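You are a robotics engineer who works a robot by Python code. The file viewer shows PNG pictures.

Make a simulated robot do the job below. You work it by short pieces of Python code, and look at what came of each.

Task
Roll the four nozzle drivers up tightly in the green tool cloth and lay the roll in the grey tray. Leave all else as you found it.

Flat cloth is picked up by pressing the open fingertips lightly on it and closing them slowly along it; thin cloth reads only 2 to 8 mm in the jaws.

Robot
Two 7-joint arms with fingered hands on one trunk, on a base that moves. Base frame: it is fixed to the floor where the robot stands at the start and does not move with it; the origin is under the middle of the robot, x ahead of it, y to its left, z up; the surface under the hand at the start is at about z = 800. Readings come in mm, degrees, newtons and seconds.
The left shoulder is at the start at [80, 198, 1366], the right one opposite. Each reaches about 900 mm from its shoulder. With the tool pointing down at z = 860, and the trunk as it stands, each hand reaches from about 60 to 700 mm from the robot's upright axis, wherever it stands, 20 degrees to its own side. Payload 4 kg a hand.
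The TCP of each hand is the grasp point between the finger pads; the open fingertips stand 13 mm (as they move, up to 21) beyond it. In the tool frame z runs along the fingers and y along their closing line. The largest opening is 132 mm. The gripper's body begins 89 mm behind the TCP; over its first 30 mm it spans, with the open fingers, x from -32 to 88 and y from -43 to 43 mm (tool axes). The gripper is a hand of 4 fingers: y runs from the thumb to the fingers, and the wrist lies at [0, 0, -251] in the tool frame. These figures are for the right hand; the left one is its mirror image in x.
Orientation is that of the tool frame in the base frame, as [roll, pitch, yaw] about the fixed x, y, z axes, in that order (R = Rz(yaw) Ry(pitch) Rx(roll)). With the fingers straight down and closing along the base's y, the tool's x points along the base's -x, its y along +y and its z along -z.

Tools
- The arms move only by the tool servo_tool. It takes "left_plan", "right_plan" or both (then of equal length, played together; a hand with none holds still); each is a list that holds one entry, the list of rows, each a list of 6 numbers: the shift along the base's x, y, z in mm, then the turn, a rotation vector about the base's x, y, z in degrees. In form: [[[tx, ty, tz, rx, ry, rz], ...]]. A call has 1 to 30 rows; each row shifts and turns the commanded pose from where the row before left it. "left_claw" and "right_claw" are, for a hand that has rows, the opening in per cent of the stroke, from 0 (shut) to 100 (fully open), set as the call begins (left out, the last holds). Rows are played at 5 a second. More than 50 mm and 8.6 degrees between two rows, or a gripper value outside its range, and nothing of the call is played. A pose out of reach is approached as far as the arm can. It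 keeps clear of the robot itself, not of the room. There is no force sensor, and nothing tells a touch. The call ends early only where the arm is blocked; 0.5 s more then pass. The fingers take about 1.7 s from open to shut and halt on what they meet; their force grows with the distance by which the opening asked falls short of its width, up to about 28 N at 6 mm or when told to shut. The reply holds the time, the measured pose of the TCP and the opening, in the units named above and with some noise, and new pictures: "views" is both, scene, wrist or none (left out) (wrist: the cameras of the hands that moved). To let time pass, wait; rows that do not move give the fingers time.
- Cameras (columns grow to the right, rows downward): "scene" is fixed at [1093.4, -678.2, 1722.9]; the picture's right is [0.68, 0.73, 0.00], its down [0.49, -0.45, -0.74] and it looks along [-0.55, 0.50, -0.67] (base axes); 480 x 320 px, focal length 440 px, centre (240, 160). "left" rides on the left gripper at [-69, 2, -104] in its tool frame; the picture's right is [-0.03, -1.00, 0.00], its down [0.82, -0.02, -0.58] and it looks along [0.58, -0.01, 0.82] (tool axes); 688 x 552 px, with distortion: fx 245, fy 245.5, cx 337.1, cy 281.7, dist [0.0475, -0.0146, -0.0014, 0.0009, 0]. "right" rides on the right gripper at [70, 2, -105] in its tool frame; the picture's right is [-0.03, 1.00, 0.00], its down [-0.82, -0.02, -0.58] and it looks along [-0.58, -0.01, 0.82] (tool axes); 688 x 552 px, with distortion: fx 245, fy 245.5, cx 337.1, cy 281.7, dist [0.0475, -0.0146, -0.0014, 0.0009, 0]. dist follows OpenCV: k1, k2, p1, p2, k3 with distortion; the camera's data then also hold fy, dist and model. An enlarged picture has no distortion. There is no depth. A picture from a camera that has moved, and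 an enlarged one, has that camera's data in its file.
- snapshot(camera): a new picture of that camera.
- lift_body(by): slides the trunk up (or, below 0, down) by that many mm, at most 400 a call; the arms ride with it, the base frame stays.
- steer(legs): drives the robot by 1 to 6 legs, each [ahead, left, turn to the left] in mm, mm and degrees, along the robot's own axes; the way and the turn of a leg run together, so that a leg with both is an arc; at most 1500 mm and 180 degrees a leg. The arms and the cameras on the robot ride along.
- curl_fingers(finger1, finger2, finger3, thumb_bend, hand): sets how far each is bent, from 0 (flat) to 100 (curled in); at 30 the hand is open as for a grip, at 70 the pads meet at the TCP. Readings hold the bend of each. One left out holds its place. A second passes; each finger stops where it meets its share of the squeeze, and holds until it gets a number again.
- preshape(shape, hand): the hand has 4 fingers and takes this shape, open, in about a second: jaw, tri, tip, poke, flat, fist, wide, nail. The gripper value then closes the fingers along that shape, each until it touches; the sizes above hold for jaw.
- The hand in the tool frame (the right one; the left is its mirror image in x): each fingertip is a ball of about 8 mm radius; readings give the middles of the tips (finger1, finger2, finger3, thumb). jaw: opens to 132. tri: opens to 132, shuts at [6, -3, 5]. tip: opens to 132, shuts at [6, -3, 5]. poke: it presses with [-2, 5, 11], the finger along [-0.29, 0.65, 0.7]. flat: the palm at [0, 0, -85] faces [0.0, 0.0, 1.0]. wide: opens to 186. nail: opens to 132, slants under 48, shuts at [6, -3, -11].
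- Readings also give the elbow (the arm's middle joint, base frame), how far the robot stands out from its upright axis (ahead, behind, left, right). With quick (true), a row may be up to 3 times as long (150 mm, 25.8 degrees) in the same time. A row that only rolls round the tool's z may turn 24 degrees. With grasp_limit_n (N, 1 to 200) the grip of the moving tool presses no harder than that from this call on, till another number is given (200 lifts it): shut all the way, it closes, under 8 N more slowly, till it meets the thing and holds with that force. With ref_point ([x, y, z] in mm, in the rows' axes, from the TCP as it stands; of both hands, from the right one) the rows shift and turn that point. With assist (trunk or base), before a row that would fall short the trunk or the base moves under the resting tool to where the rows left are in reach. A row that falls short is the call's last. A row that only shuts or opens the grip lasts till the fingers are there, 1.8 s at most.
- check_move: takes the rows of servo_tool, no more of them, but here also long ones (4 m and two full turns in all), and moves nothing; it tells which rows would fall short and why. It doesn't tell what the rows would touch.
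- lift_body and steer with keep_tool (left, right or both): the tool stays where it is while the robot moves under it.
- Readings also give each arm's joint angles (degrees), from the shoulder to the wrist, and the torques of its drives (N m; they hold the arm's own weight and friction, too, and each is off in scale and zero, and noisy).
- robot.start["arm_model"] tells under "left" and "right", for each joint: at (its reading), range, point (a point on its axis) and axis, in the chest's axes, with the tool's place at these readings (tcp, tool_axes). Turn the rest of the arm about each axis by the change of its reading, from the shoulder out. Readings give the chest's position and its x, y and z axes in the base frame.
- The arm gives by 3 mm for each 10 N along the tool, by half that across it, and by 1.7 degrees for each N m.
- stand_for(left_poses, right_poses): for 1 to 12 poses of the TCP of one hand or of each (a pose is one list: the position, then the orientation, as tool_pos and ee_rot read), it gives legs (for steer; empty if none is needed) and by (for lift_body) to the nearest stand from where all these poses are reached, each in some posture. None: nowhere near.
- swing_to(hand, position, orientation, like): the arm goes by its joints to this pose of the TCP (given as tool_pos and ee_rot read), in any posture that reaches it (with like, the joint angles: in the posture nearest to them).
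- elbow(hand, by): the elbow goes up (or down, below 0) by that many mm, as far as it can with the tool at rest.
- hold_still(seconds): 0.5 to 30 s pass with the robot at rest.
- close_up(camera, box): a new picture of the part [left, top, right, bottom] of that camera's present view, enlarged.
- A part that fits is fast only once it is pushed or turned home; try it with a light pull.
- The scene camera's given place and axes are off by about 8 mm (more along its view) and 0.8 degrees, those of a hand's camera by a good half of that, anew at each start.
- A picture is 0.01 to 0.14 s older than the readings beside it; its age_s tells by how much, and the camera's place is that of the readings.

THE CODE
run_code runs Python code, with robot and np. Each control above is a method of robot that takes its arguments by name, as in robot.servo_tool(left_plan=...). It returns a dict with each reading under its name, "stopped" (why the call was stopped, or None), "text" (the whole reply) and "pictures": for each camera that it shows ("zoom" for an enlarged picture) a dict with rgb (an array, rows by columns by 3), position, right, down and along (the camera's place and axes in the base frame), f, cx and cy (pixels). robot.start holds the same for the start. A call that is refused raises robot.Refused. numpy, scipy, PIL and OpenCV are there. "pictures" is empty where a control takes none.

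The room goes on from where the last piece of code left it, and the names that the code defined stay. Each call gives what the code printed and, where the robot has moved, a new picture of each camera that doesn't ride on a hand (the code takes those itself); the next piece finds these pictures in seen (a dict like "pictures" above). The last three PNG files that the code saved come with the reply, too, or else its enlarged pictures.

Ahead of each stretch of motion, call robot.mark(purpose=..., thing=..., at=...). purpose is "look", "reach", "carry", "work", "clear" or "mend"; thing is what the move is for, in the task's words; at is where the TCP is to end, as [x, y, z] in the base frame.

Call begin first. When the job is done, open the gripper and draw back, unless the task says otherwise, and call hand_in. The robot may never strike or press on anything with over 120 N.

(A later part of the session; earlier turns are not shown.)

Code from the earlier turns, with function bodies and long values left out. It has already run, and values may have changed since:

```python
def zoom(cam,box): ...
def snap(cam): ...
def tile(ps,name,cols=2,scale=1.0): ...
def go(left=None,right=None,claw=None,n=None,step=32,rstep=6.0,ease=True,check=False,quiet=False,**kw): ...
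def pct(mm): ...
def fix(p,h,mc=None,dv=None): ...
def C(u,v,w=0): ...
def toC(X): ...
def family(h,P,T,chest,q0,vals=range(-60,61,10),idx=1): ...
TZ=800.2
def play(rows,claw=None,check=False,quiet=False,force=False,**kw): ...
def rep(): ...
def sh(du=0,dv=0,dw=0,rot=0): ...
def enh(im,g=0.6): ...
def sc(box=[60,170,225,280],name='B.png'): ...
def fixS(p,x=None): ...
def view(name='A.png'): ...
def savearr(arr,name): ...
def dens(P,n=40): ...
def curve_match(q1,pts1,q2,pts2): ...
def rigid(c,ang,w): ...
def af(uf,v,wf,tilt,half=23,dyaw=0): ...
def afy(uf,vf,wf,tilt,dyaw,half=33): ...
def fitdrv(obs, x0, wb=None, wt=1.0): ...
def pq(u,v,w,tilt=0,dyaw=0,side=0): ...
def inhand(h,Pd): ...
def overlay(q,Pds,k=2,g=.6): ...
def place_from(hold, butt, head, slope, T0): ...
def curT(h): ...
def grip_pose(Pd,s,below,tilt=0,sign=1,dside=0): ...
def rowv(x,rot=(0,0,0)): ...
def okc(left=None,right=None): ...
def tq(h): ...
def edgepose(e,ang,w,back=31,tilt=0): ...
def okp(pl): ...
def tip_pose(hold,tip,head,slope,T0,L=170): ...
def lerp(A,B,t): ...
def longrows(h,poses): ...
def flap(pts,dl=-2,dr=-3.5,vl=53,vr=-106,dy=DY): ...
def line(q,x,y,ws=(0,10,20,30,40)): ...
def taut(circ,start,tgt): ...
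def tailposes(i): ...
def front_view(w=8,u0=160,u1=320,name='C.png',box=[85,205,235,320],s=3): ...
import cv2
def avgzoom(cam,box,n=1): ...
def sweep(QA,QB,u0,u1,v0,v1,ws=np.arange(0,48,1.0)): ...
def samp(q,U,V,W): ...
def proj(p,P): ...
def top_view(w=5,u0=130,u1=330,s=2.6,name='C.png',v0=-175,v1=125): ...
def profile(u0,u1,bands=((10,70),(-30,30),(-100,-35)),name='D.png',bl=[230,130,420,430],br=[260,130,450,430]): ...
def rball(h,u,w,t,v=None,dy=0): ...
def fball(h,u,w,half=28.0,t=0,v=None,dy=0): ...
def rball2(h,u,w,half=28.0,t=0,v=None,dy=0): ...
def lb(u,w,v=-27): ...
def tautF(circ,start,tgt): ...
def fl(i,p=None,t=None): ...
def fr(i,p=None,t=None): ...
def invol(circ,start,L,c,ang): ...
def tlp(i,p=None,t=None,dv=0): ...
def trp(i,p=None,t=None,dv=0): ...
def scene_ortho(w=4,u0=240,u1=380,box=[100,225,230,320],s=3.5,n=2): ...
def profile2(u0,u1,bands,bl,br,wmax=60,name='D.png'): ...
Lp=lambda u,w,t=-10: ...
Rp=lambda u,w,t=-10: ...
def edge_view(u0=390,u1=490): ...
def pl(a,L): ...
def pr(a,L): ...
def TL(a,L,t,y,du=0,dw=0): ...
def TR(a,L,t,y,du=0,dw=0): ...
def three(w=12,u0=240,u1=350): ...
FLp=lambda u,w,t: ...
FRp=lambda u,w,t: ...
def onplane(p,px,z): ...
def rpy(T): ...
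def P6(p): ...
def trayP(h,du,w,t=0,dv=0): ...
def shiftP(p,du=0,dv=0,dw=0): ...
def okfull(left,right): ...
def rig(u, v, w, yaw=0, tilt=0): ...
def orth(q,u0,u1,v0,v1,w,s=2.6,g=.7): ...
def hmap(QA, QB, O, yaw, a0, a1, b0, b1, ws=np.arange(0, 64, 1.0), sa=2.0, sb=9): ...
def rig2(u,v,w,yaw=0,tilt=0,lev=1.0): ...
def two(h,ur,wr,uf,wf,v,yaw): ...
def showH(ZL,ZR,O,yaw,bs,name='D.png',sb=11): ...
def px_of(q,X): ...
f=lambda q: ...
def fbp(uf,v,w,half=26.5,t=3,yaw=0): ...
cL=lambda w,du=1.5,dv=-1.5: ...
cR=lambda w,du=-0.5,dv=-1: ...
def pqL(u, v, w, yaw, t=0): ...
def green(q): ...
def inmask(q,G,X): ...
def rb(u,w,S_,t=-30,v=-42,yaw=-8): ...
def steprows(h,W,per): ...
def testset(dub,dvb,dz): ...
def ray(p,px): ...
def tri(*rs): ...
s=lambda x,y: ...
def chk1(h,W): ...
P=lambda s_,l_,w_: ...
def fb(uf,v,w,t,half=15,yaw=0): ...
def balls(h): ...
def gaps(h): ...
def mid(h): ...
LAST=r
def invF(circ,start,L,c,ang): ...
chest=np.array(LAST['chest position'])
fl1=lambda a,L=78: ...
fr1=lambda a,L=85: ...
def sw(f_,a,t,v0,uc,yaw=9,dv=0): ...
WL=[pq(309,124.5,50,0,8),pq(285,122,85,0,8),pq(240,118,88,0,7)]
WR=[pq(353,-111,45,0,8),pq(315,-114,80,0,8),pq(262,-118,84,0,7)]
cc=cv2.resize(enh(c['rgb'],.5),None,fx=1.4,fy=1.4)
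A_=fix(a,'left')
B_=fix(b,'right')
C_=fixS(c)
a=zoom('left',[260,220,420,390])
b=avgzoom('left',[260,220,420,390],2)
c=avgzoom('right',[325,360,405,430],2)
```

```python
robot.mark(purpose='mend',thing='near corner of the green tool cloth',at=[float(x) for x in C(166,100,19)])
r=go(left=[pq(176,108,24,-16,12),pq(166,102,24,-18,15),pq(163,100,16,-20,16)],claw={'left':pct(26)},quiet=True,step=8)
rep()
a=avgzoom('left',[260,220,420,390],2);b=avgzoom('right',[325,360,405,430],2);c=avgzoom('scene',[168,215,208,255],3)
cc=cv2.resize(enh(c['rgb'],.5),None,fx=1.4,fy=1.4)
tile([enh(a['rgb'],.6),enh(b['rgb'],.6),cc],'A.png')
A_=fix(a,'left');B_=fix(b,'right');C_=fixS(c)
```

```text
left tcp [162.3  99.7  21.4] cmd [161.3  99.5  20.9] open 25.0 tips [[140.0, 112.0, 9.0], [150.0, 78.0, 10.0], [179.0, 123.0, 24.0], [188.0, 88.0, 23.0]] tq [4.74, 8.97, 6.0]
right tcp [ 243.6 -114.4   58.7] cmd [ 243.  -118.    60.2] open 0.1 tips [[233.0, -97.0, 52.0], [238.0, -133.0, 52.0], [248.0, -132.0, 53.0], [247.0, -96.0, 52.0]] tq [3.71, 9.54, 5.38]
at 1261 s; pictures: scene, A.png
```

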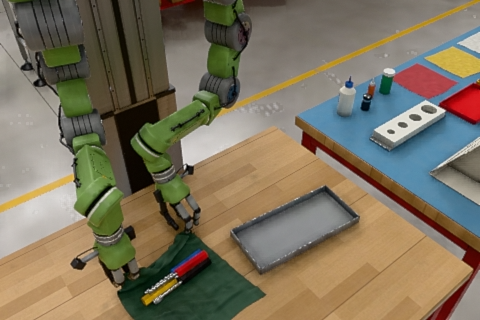

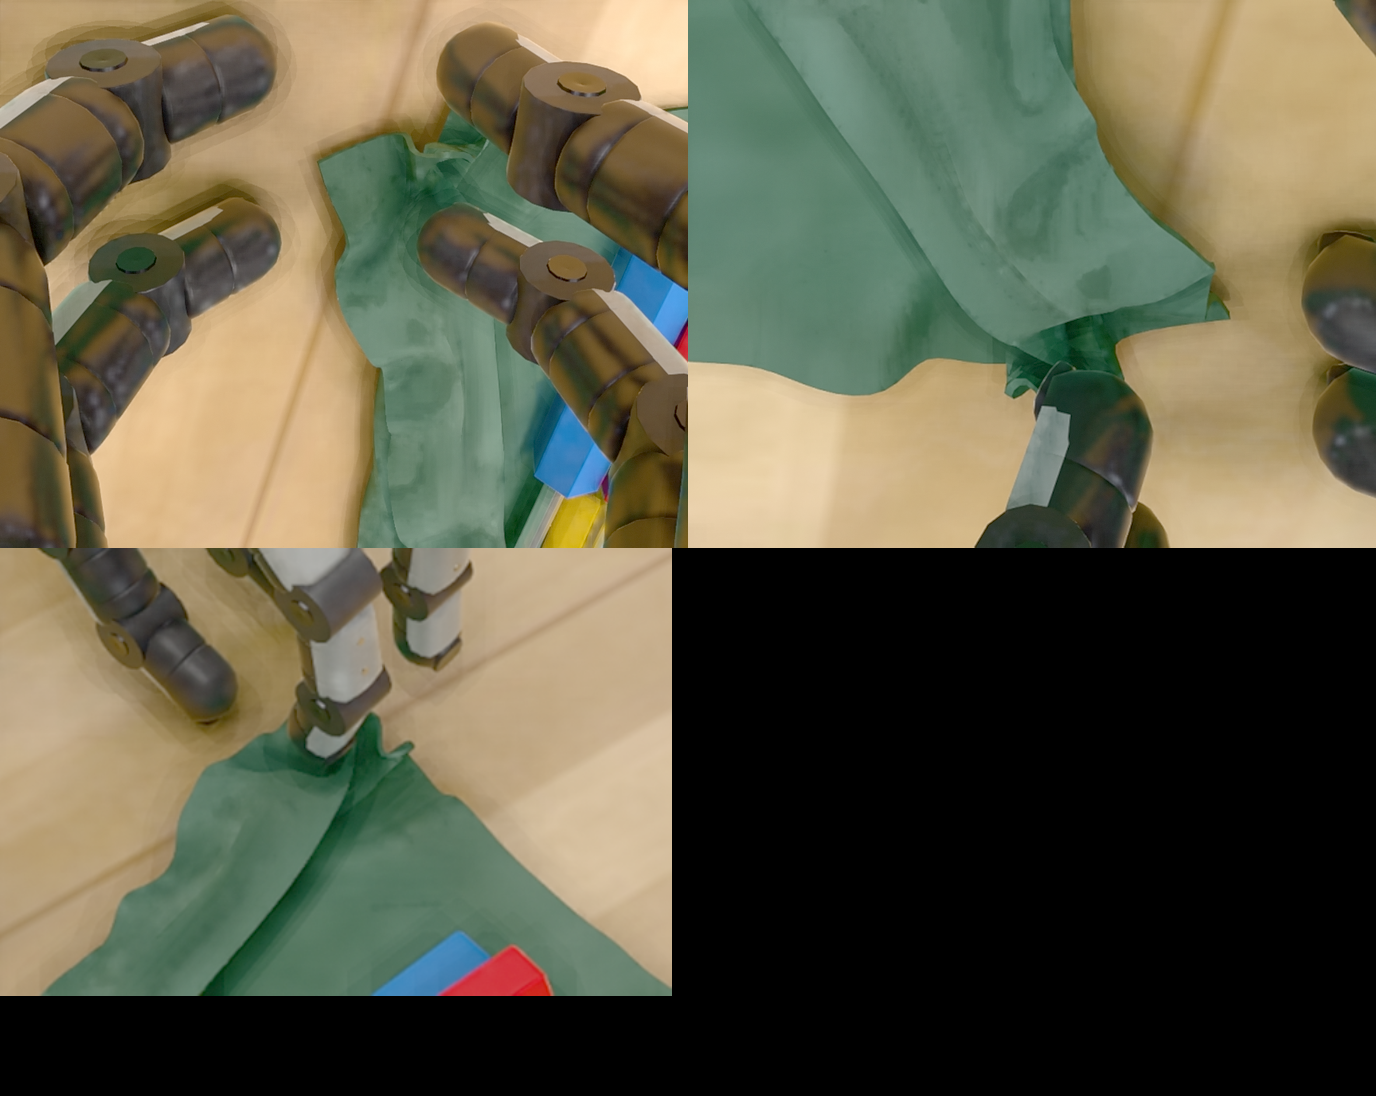

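```python
print('arch',tri(ray(B_,(525,268)),ray(C_,(212/1.4,216/1.4))),tri(ray(B_,(525,268)),ray(A_,(336,290))))
print('corner',tri(ray(B_,(541,319)),ray(A_,(317,160))))
print('e2',tri(ray(B_,(470,228)),ray(C_,(180/1.4,272/1.4))),tri(ray(B_,(470,228)),ray(A_,(355,340))))
print('e3',tri(ray(B_,(412,140)),ray(C_,(170/1.4,320/1.4))),tri(ray(B_,(412,140)),ray(A_,(380,370))))
print('e4',tri(ray(B_,(385,75)),ray(C_,(120/1.4,355/1.4))))
for px in ((317,160),(330,205),(344,240),(336,290),(355,340),(380,370)):
    print(px,[np.round(toC(onplane(A_,px,TZ+w))[:2],0).tolist() for w in (2,8,14,20)])
```

```text
arch (array([173.8,  65. ,  10.4]), 0.7) (array([173.7,  67.8,   8.3]), 0.2)
corner (array([164.3,  93.9,   0.4]), 0.2)
e2 (array([185.6,  49.6,  14.1]), 0.1) (array([183. ,  55.4,  10. ]), 1.0)
e3 (array([192.9,  42.3,   7.6]), 1.0) (array([193.9,  42.4,   6.9]), 0.3)
e4 (array([198.6,  26.4,  10.6]), 2.3)
(317, 160) [[164.0, 95.0], [160.0, 98.0], [157.0, 101.0], [154.0, 105.0]]
(330, 205) [[170.0, 85.0], [166.0, 89.0], [163.0, 92.0], [159.0, 96.0]]
(344, 240) [[176.0, 76.0], [172.0, 80.0], [168.0, 85.0], [164.0, 89.0]]
(336, 290) [[178.0, 63.0], [174.0, 68.0], [170.0, 72.0], [166.0, 77.0]]
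(355, 340) [[188.0, 48.0], [183.0, 53.0], [179.0, 59.0], [175.0, 65.0]]
(380, 370) [[198.0, 37.0], [193.0, 44.0], [188.0, 50.0], [184.0, 56.0]]
at 1261 s; pictures: none, as the robot has not moved
```

```python
def irb(u,v,w,yaw,t,S_=41):   # pose by the left hand's inner rear ball
    y=np.radians(yaw);a=np.radians(t);d=S_/2*np.cos(a)
    return pq(u+d*np.cos(y)-18*np.sin(y),v+d*np.sin(y)+18*np.cos(y),w-S_/2*np.sin(a),t,yaw)
r=go(left=[irb(162,55,9.3,22,-24),irb(172,50,8.6,25,-25),irb(186,56,8.6,25,-25)],quiet=True,step=8)
rep()
a=avgzoom('left',[260,220,420,390],2);b=avgzoom('right',[325,340,415,430],2);c=avgzoom('scene',[165,218,205,258],3)
cc=cv2.resize(enh(c['rgb'],.5),None,fx=1.4,fy=1.4)
tile([enh(a['rgb'],.6),enh(b['rgb'],.6),cc],'A.png')
```

```text
left tcp [191.6  80.2  21.7] cmd [193.2  79.2  22. ] open 25.3 tips [[169.0, 90.0, 8.0], [183.0, 57.0, 8.0], [204.0, 106.0, 26.0], [218.0, 73.0, 25.0]] tq [6.52, 9.33, 5.94]
right tcp [ 243.6 -114.5   58.6] cmd [ 243.  -118.    60.2] open 0.1 tips [[233.0, -98.0, 52.0], [238.0, -133.0, 51.0], [248.0, -132.0, 53.0], [247.0, -96.0, 52.0]] tq [3.28, 9.77, 4.81]
at 1268 s; pictures: scene, A.png
```

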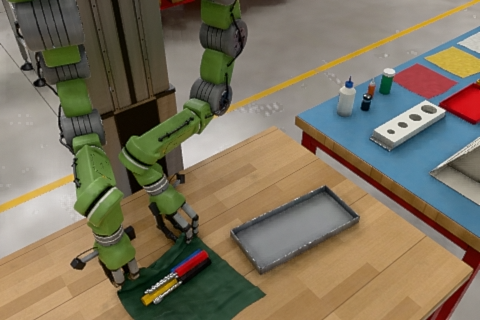

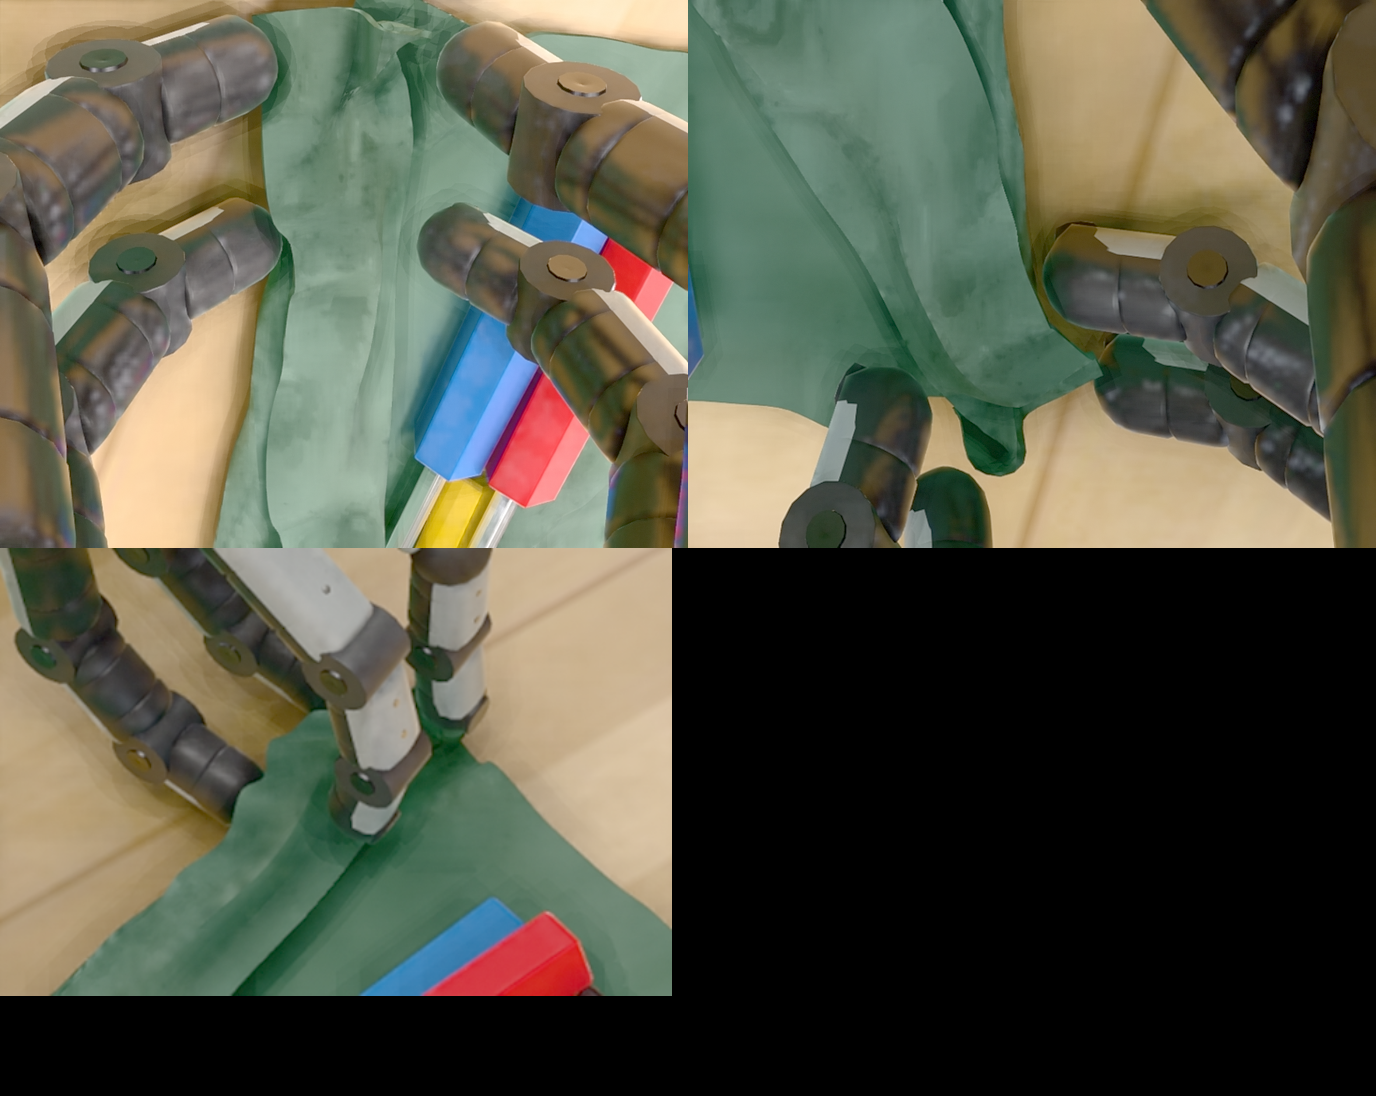

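```python
r=go(left=[irb(186,56,9.3,25,-10)],quiet=True,step=8,rstep=4)
a=zoom('left',[260,200,420,370])
r=play({'left':[sh(3,1.5),sh(2,1)]+[sh()]*4},claw={'left':0},quiet=True,grasp_limit_n=14)
print(gaps('left'),balls('left').round(0).tolist())
b=avgzoom('left',[260,200,420,370],2);c=avgzoom('right',[325,340,415,430],2)
tile([enh(a['rgb'],.6),enh(b['rgb'],.6),enh(c['rgb'],.6)],'A.png')
```

```text
[0.5, 0.2] [[182.0, 96.0, 11.0], [200.0, 65.0, 11.0], [214.0, 72.0, 15.0], [196.0, 103.0, 14.0]]
at 1276 s; pictures: scene, A.png
```

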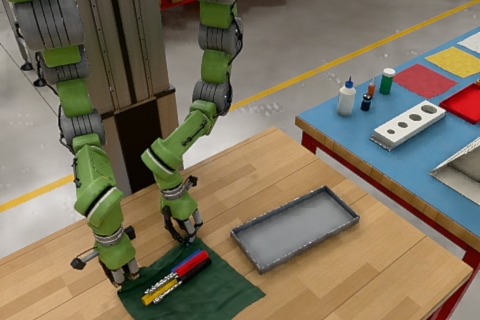

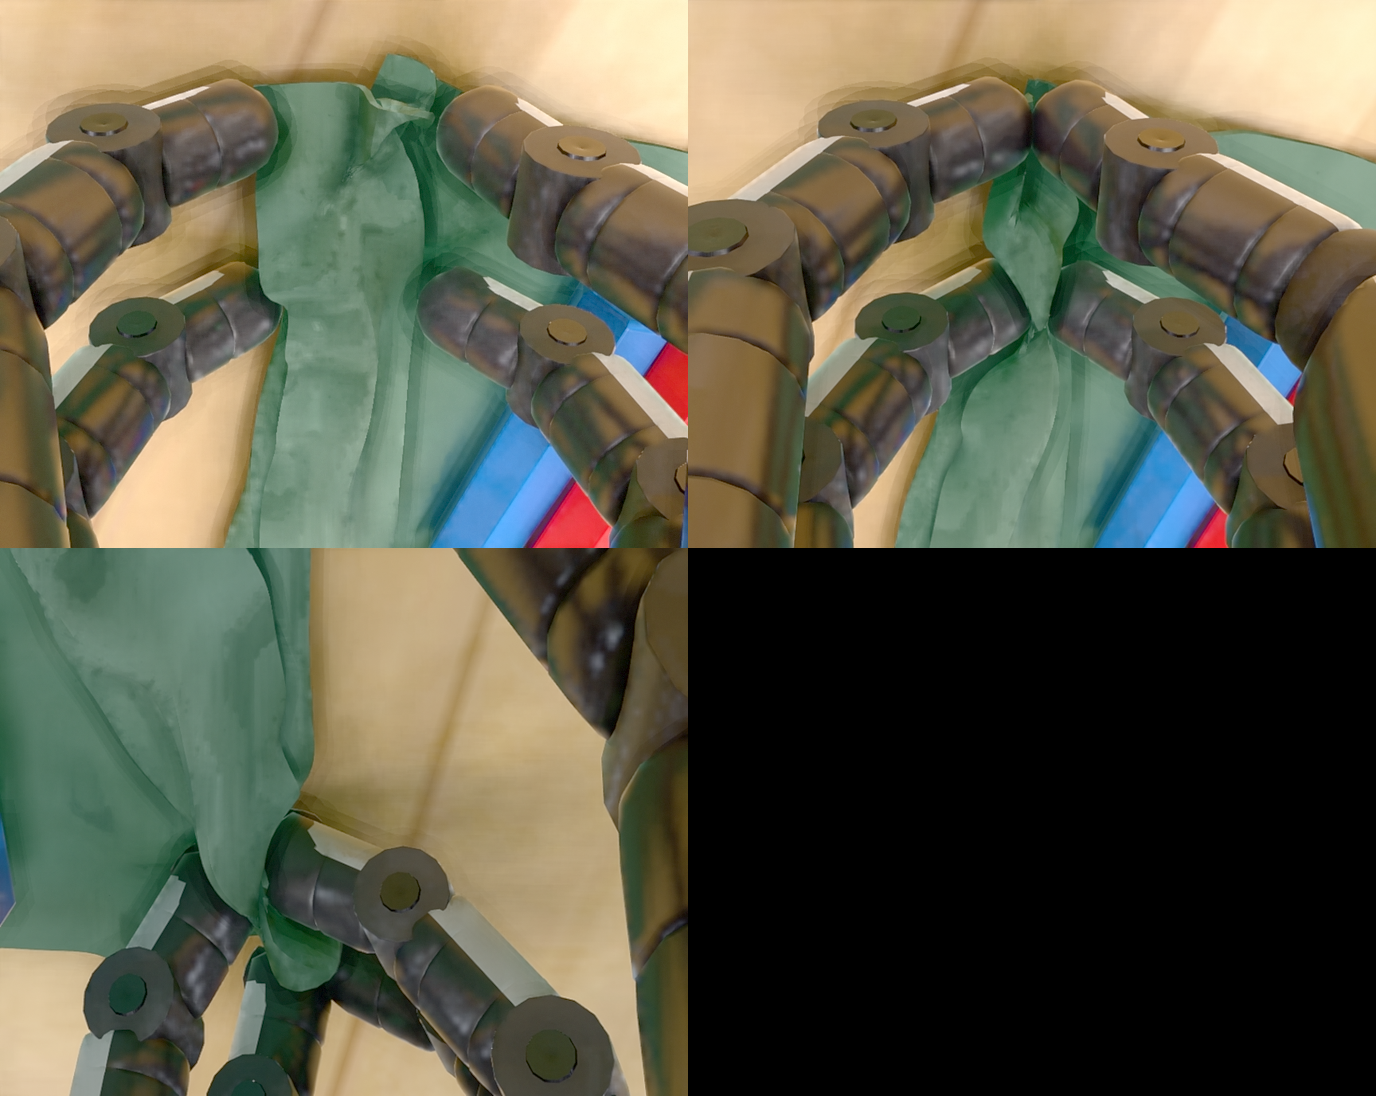

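```python
robot.mark(purpose='work',thing='fold the near edge of the green tool cloth over the nozzle drivers',at=[float(x) for x in C(315,95,30)])
r=go(left=[pq(204,85,28,-5,20),pq(217,88,52,0,10)],right=[pq(244,-117,62,0,7),pq(246,-116,72,0,7)],quiet=True,step=12)
rep();print(gaps('left'),gaps('right'),LAST['right_joint angles'])
view();sc([115,205,245,315])
```

```text
left tcp [217.6  89.2  58.5] cmd [217.   88.   57.2] open 0.0 tips [[213.0, 70.0, 51.0], [206.0, 105.0, 52.0], [219.0, 108.0, 51.0], [229.0, 74.0, 52.0]] tq [7.94, 11.12, 5.61]
right tcp [ 248.8 -113.    74.6] cmd [ 246.  -116.    77.2] open 0.1 tips [[243.0, -132.0, 67.0], [239.0, -96.0, 68.0], [253.0, -131.0, 69.0], [253.0, -94.0, 68.0]] tq [3.83, 9.67, 5.45]
[0.5, -2.2] [-6.2, -2.0] [14.6, -35.0, 50.6, 91.7, 128.5, 136.4, -72.1]
at 1280 s; pictures: scene, A.png, B.png
```

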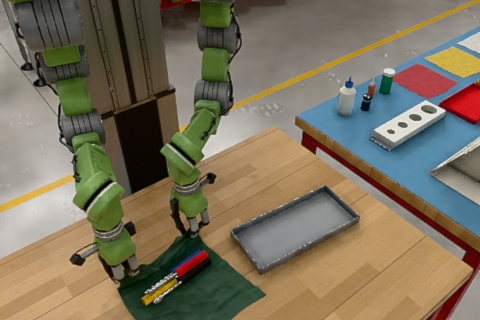

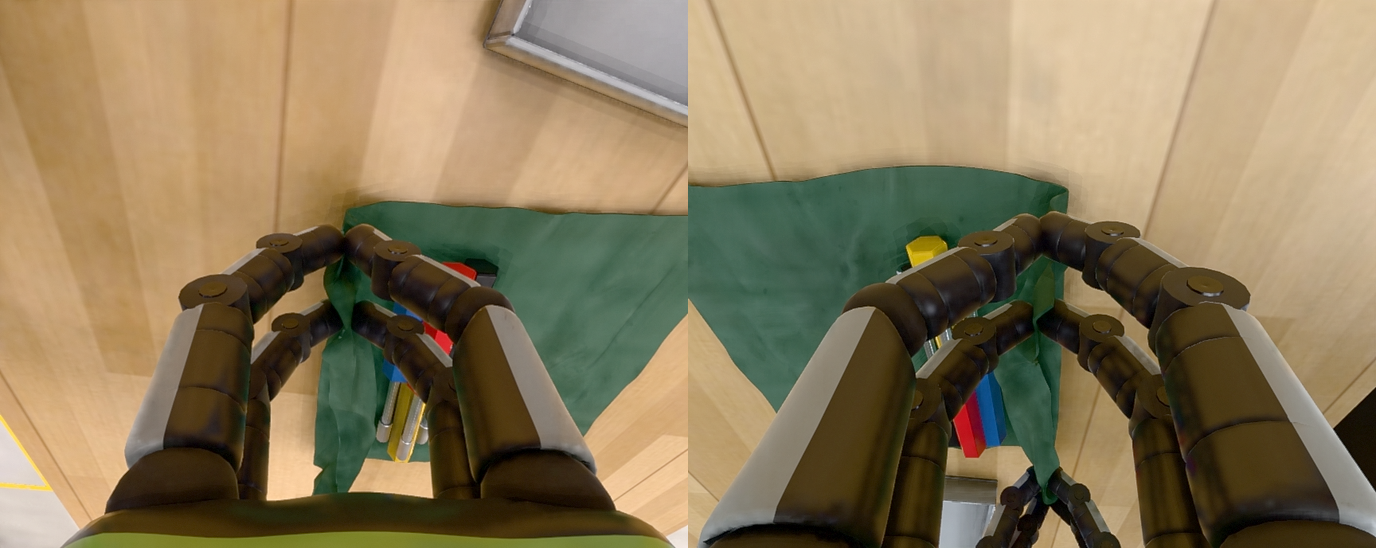

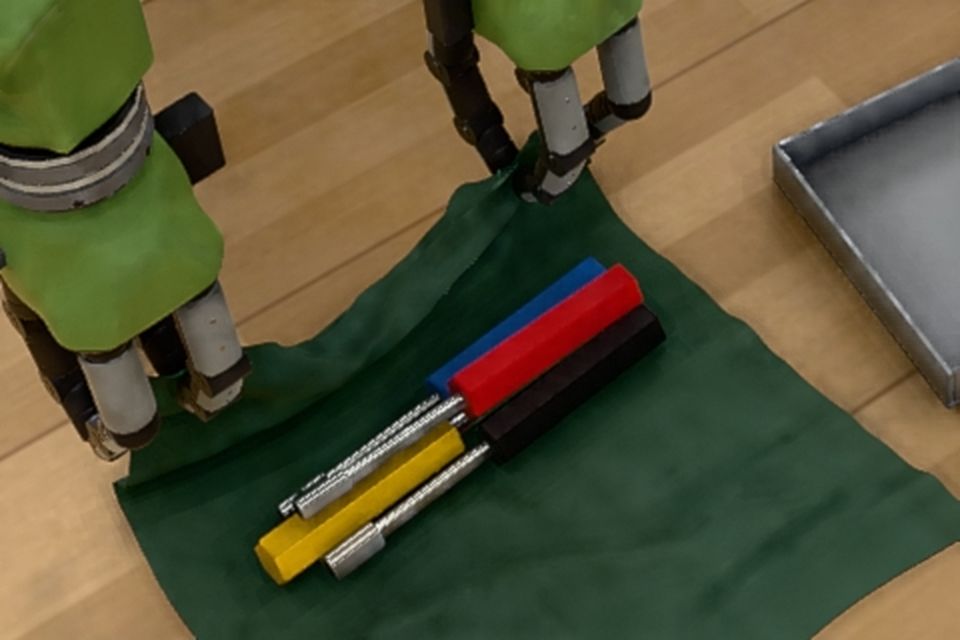

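```python
a=avgzoom('left',[310,170,430,280],2);b=avgzoom('right',[260,150,380,260],2);zs=avgzoom('scene',[130,225,235,315],3)
tile([enh(a['rgb'],.6),enh(b['rgb'],.6)],'A.png');A_=fix(a,'left');B_=fix(b,'right');zs=fixS(zs)
savearr(orth(zs,200,350,-135,135,10,3.6),'D.png')
Lf=fix(snap('left'),'left');Rf=fix(snap('right'),'right')
savearr(np.vstack([orth(Lf,190,330,-140,150,2,3),orth(Rf,190,330,-140,150,2,3)]),'C.png')
```

```text
at 1286 s; pictures: A.png, D.png, C.png
```

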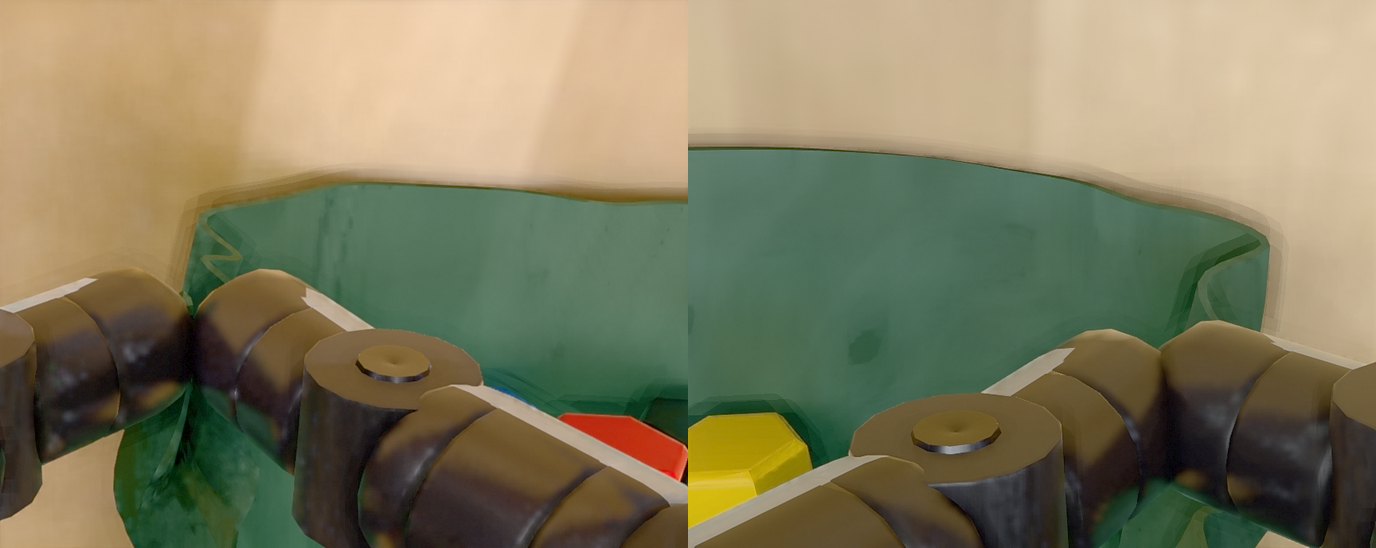

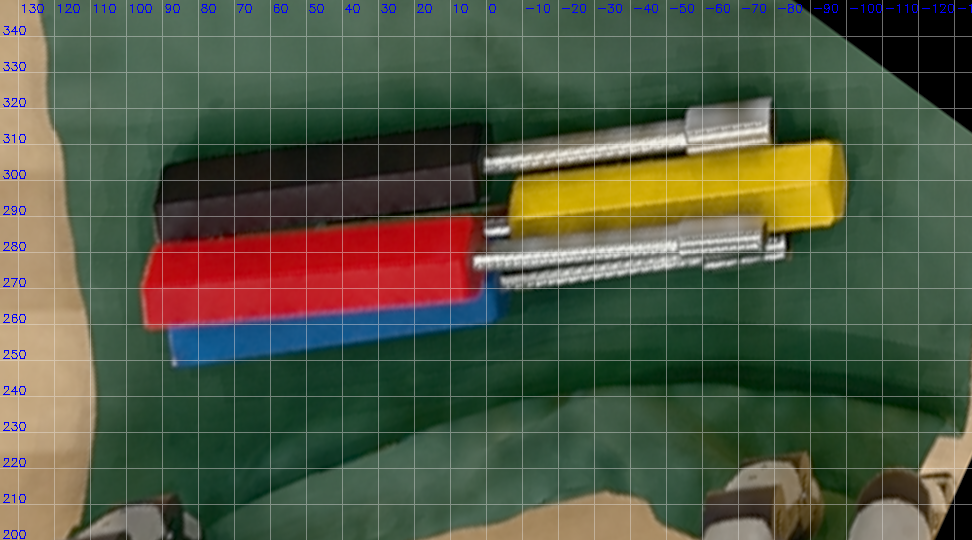

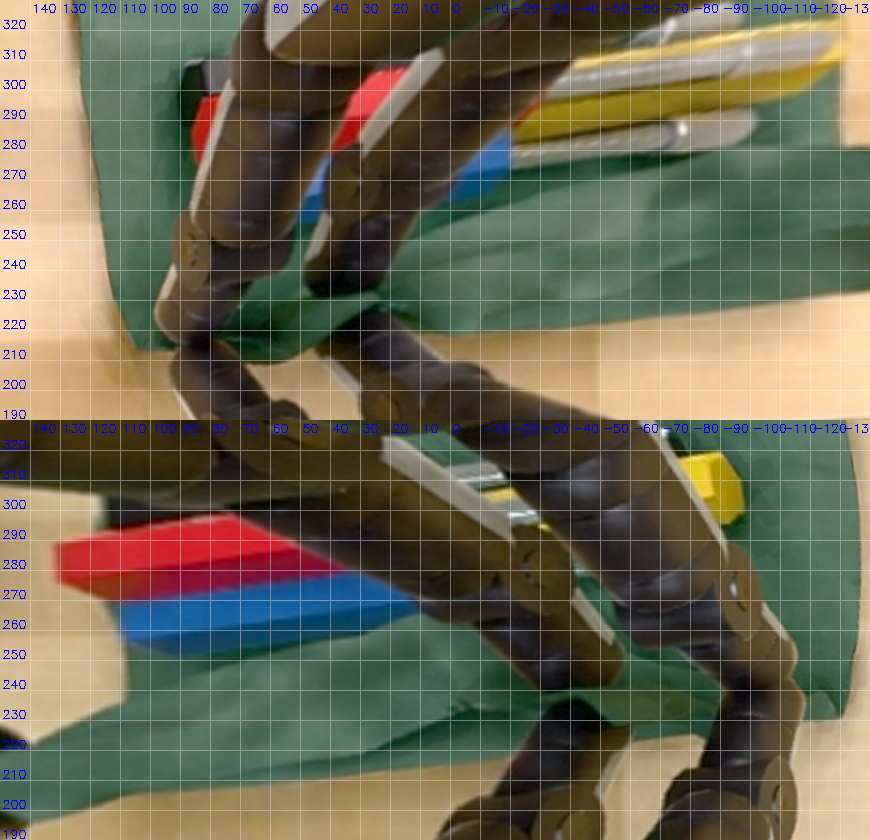

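```python
CL1=[(261.5,10.8,11),(279.5,25.5,11),(294.5,10.8,11)]
CR1=[(282,6,5),(299,10.8,11),(294,27,6),(316,8,7.5)]
fl1=lambda a,L=91: invF(CL1,(261.5,0),L,(279,12),a)
fr1=lambda a,L=104: invF(CR1,(282,0),L,(299,12),a)
for a in (50,70,90,105,120,135,145,155,170):
    for f_ in (fl1,fr1):
        try: print(a,f_(a).round(1),end=' ')
        except Exception as e: print(a,'-',end=' ')
    print()
# left: inner pair sits 2 mm ahead of the TCP; right: inner pair 2 mm behind, actual = cmd+(2,3,-2)
WL=[pq(fl1(a)[0]-1,v,fl1(a)[1],t,7) for a,v,t in ((52,92,0),(70,96,2),(90,100,6),(105,101.5,10))]
WR=[pq(fr1(a)[0],v,fr1(a)[1]+1,t,7) for a,v,t in ((62,-120,0),(78,-121,2),(95,-119,5),(112,-117,8))]
print([np.round(toC(w[0]),0).tolist() for w in WL]);print([np.round(toC(w[0]),0).tolist() for w in WR])
chest=np.array(LAST['chest position'])
for w_ in WR: print('--');family('right',*w_,chest,LAST['right_joint angles'],range(-50,1,10))
```

```text
50 [222.6  79.2] 50 [232.7  91. ] 
70 [252.6  84.5] 70 [266.5 101.2] 
90 - 90 [299.   99.2] 
105 [294.4  69.4] 105 [320.3  91.3] 
120 [305.5  58. ] 120 [337.5  78.7] 
135 [311.7  44.7] 135 [349.4  62.4] 
145 [312.7  35.6] 145 [354.1  50.6] 
155 [311.3  27.1] 155 [356.4  38.8] 
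170 - 170 [355.7  22. ] 
Traceback (most recent call last):
  File "code508", line 11, in <module>
    WL=[pq(fl1(a)[0]-1,v,fl1(a)[1],t,7) for a,v,t in ((52,92,0),(70,96,2),(90,100,6),(105,101.5,10))]
           ~~~^^^
  File "code508", line 3, in <lambda>
    fl1=lambda a,L=91: invF(CL1,(261.5,0),L,(279,12),a)
                       ~~~~^^^^^^^^^^^^^^^^^^^^^^^^^^^^
  File "code470", line 6, in invF
    r=brentq(f,24,160);return np.array(c)+r*d
  File "code470", line 5, in <lambda>
    f=lambda r: tautF(circ,start,np.array(c)+r*d)-L
                ~~~~~~~~~~~~~~~~~~~~~~~~~~~~~~~~~^~
TypeError: unsupported operand type(s) for -: 'NoneType' and 'int'
at 1286 s; pictures: none, as the robot has not moved
```

```python
WL=[pq(226,92,77,0,8),pq(252,96,83,2,7),pq(278,100,77.5,6,7),pq(294,101.5,68.5,10,7)]
WR=[pq(256,-118,80,0,7),pq(278,-120,90,0,7),pq(302,-119,94,2,7),pq(324,-117,88,5,7)]
print(okc(WL,WR))
r=go(left=WL,right=WR,quiet=True,step=14)
rep();print(gaps('left'),gaps('right'),LAST['right_joint angles'])
view();sc([125,215,255,315])
```

```text
ok
left tcp [295.4 102.1  74.4] cmd [294.9 101.6  73.6] open 0.0 tips [[284.0, 118.0, 69.0], [288.0, 83.0, 69.0], [305.0, 85.0, 67.0], [297.0, 120.0, 66.0]] tq [11.49, 12.17, 5.78]
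right tcp [ 324.5 -114.9   92.9] cmd [ 324.4 -116.9   93.2] open 0.1 tips [[314.0, -98.0, 87.0], [319.0, -134.0, 86.0], [328.0, -133.0, 87.0], [328.0, -96.0, 85.0]] tq [8.01, 11.85, 5.87]
[0.7, -2.2] [-6.2, -2.0] [11.0, -17.8, 54.6, 70.2, 120.0, 145.7, -75.9]
at 1293 s; pictures: scene, A.png, B.png
```

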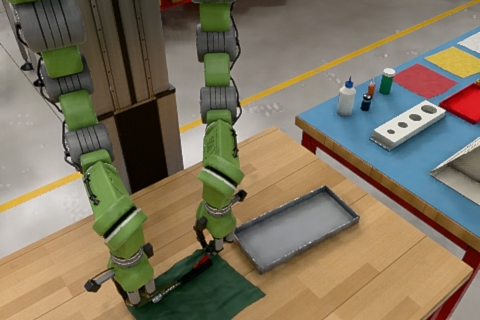

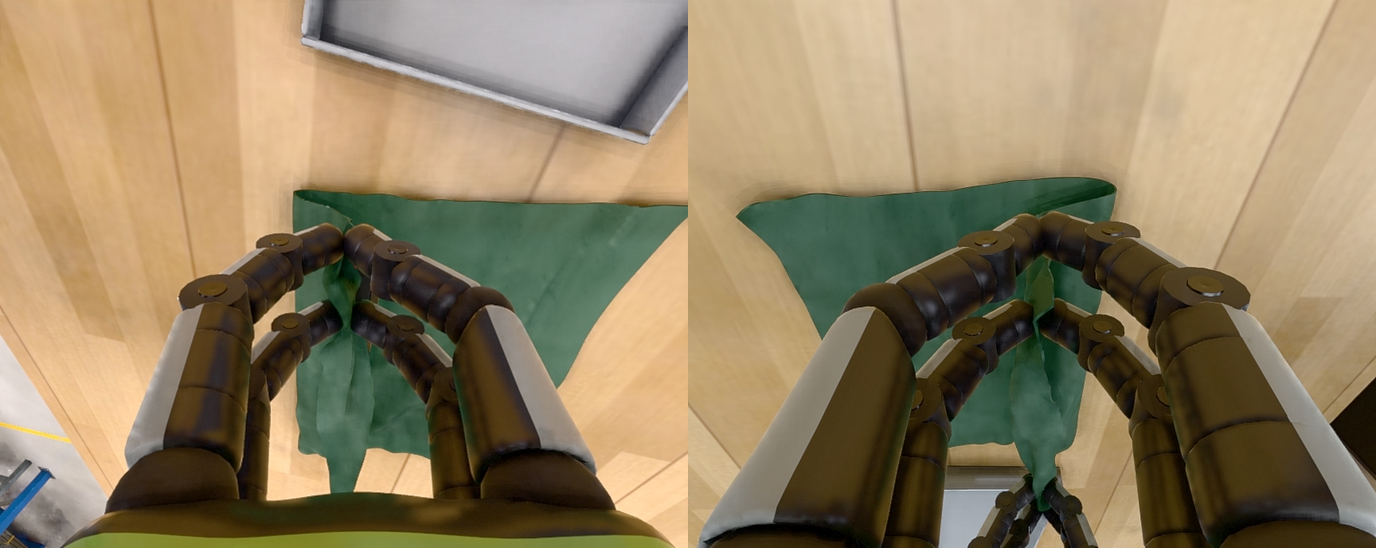

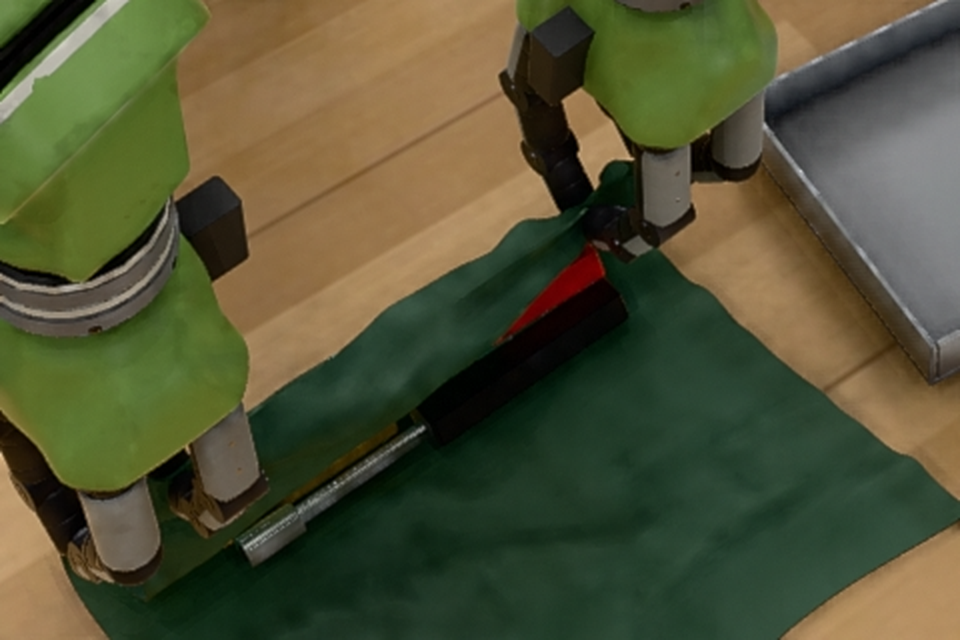

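```python
a=avgzoom('left',[280,160,400,270],2);b=avgzoom('right',[310,150,430,260],2)
tile([enh(a['rgb'],.6),enh(b['rgb'],.6)],'A.png')
Lf=fix(snap('left'),'left');Rf=fix(snap('right'),'right')
savearr(np.vstack([orth(Lf,230,370,-150,150,8,3),orth(Rf,230,370,-150,150,8,3)]),'C.png')
zs=fixS(avgzoom('scene',[130,225,235,315],3));savearr(orth(zs,230,350,-135,135,10,3.6),'D.png')
```

```text
at 1299 s; pictures: A.png, C.png, D.png
```

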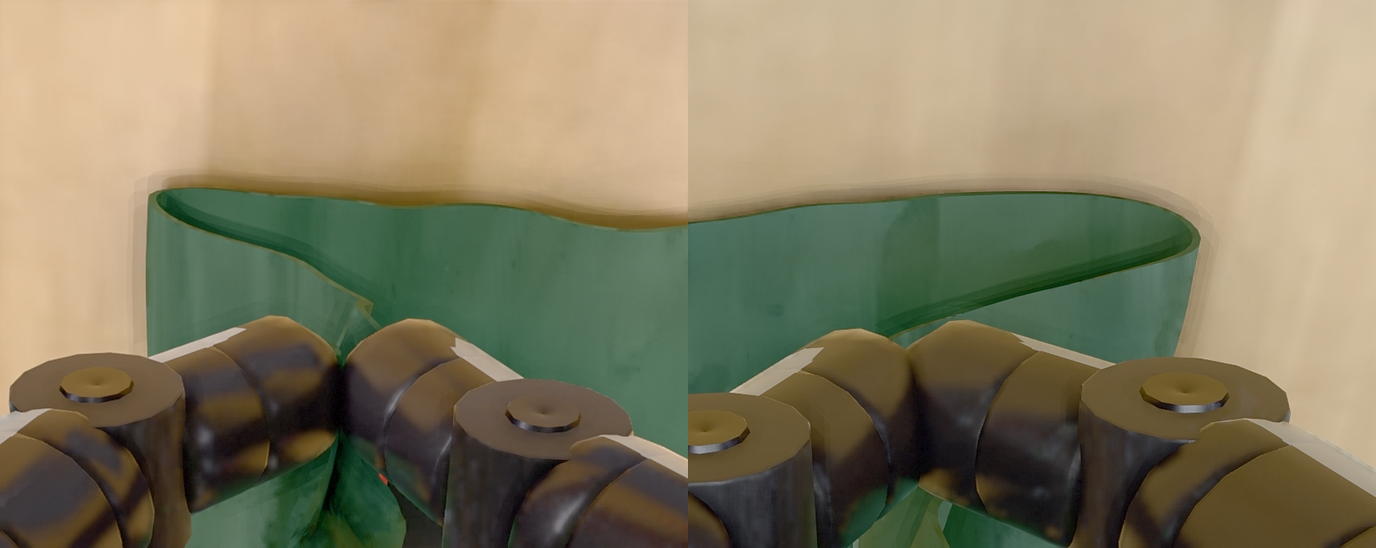

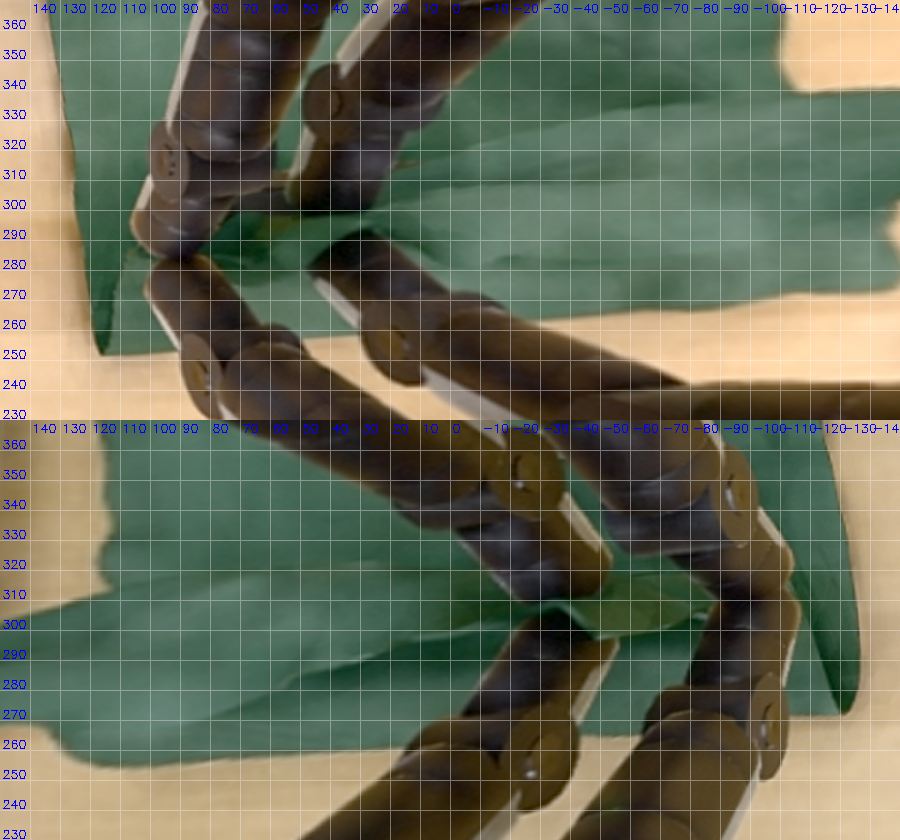

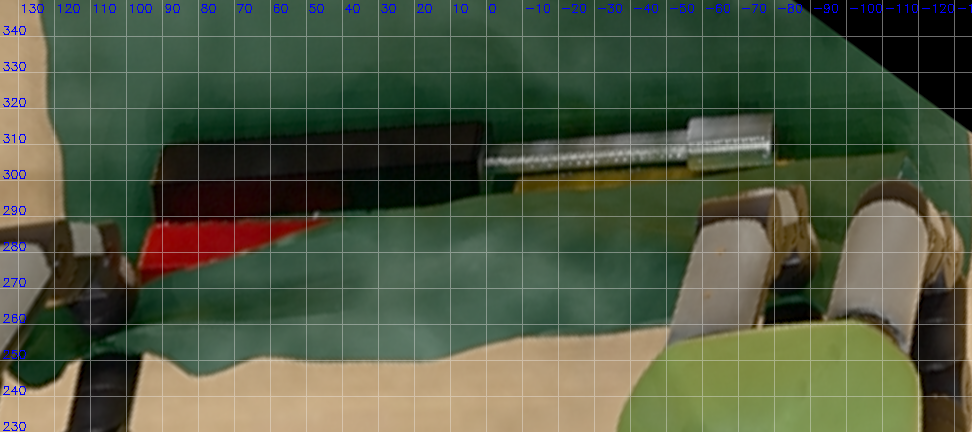

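```python
CL1=[(266.5,10.8,11),(284.5,25.5,11),(299.5,10.8,11)]
CR1=[(280,6,5),(297,10.8,11),(293,27,6),(313,8,7.5)]
print(tautF(CL1,(266.5,0),(296,68)),tautF(CR1,(280,0),(321,86)))
for p in ((307,56),(313,44),(314.5,34),(314,30)): print(p,round(tautF(CL1,(266.5,0),p),1))
for p in ((338,72),(349,52),(353,34),(351,18)): print(p,round(tautF(CR1,(280,0),p),1))
WL=[pq(305,102.5,56,15,5),pq(311,103,44,20,4),pq(312.5,103,33,23,4)]
WR=[pq(340,-116,72,8,5),pq(352,-114,46,10,4),pq(352,-113,19,10,4)]
r=go(left=WL,right=WR,quiet=True,step=12)
rep();print(gaps('left'),gaps('right'),LAST['right_joint angles'])
view();sc([135,225,265,320])
```

```text
87.7989262334821 100.64682691345467
(307, 56) 87.0
(313, 44) 87.2
(314.5, 34) 87.9
(314, 30) 88.0
(338, 72) 101.0
(349, 52) 100.9
(353, 34) 101.8
(351, 18) 101.8
left tcp [313.8 103.2  38.4] cmd [314.5 103.1  37.8] open 0.0 tips [[305.0, 84.0, 35.0], [302.0, 120.0, 36.0], [314.0, 122.0, 30.0], [321.0, 85.0, 30.0]] tq [15.08, 12.15, 5.06]
right tcp [ 353.1 -110.5   21.2] cmd [ 352.9 -112.9   24.1] open 0.1 tips [[343.0, -93.0, 16.0], [346.0, -129.0, 15.0], [356.0, -128.0, 15.0], [356.0, -92.0, 13.0]] tq [10.11, 11.77, 5.39]
[0.7, -2.4] [-6.2, -2.0] [9.2, -1.2, 36.5, 60.2, 129.0, 132.7, -61.7]
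at 1306 s; pictures: scene, A.png, B.png
```

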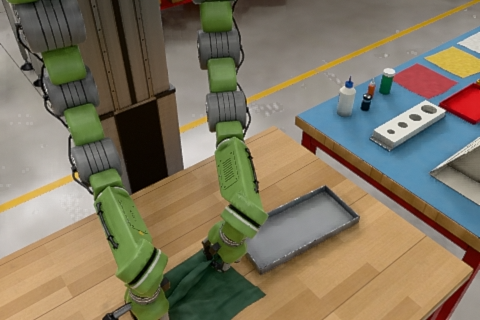

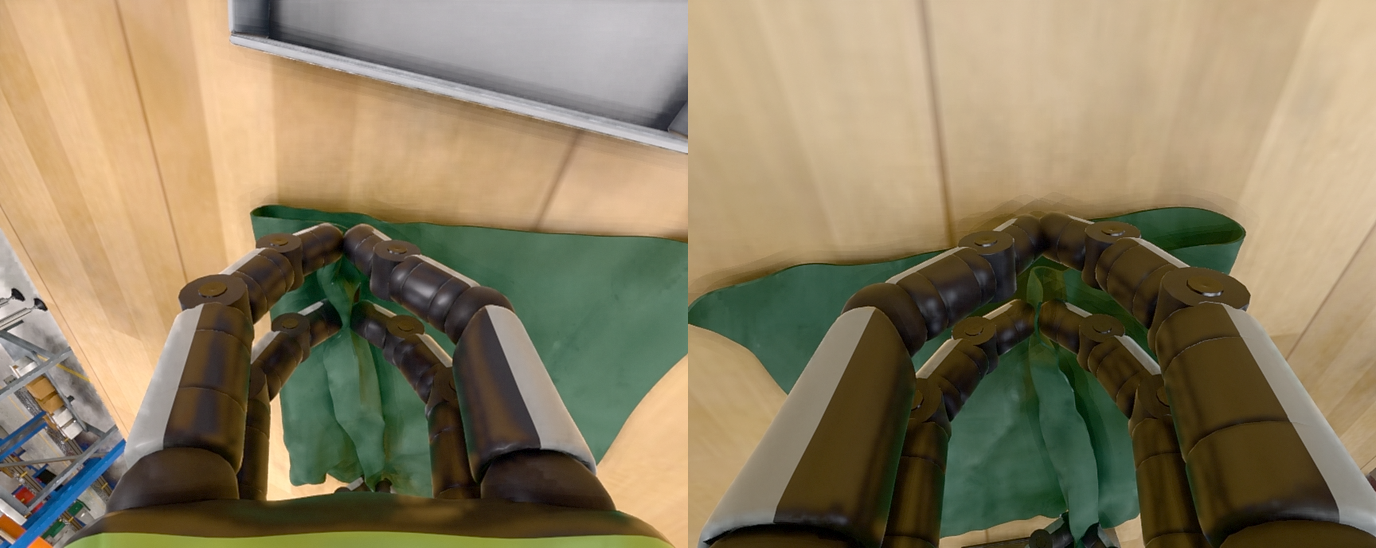

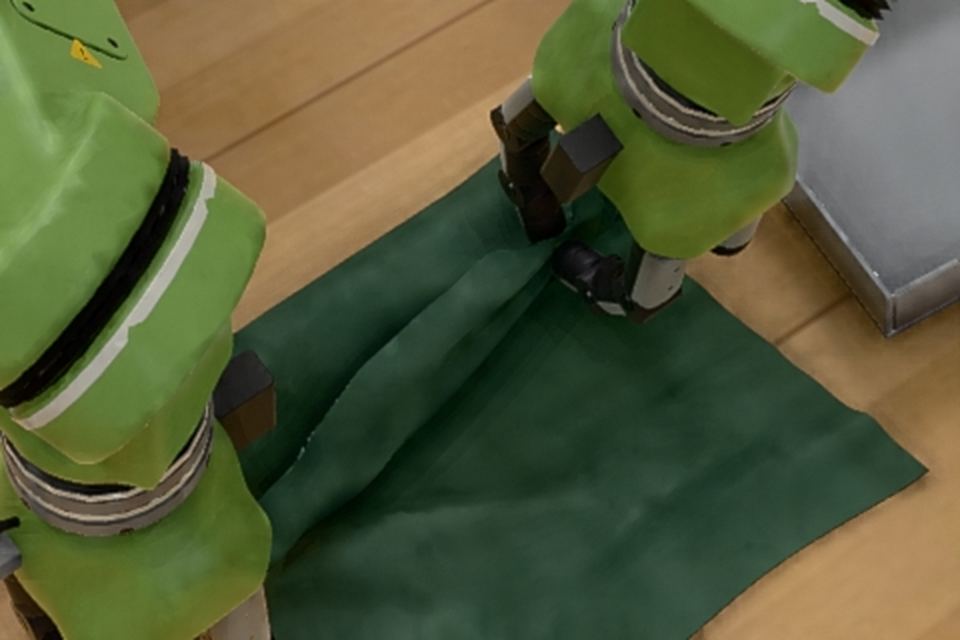

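```python
robot.mark(purpose='clear',thing='near flap of the green tool cloth',at=[float(x) for x in C(345,100,70)])
r=play({'left':[sh(2.5,0,0.5),sh(2.5,0,0.5),sh(),sh()],'right':[sh(2,0,0),sh(2,0,0),sh(),sh()]},claw={'left':pct(11),'right':pct(12)},quiet=True)
print(gaps('left'),gaps('right'))
r=play({'left':[sh(4,0,2),sh(4,0,3),sh(2,0,5),sh(1,0,8)],'right':[sh(3,0,1),sh(3,0,3),sh(1,0,6),sh(0,0,9)]},claw={'left':pct(26),'right':pct(26)},quiet=True)
print(gaps('left'),gaps('right'))
r=go(left=[pq(336,104,70,12,4),pq(352,104,80,0,4)],right=[pq(366,-110,60,6,4),pq(372,-100,80,0,4)],quiet=True,step=20)
rep();view();sc([135,225,275,320])
Lf=fix(snap('left'),'left');Rf=fix(snap('right'),'right')
savearr(np.vstack([orth(Lf,240,510,-150,170,2,2.2),orth(Rf,240,510,-150,170,2,2.2)]),'C.png')
```

```text
[10.9, 10.9] [12.7, 12.4]
[26.3, 27.1] [25.9, 26.1]
left tcp [350.4 104.5  85.4] cmd [352.  104.   85.2] open 26.2 tips [[330.0, 85.0, 80.0], [327.0, 121.0, 80.0], [372.0, 89.0, 81.0], [370.0, 126.0, 80.0]] tq [12.37, 12.45, 5.83]
right tcp [371.9 -97.3  84.9] cmd [ 372.  -100.    85.2] open 26.9 tips [[353.0, -117.0, 80.0], [350.0, -81.0, 79.0], [395.0, -114.0, 80.0], [392.0, -78.0, 80.0]] tq [10.18, 11.91, 4.91]
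at 1311 s; pictures: scene, A.png, B.png, C.png
```

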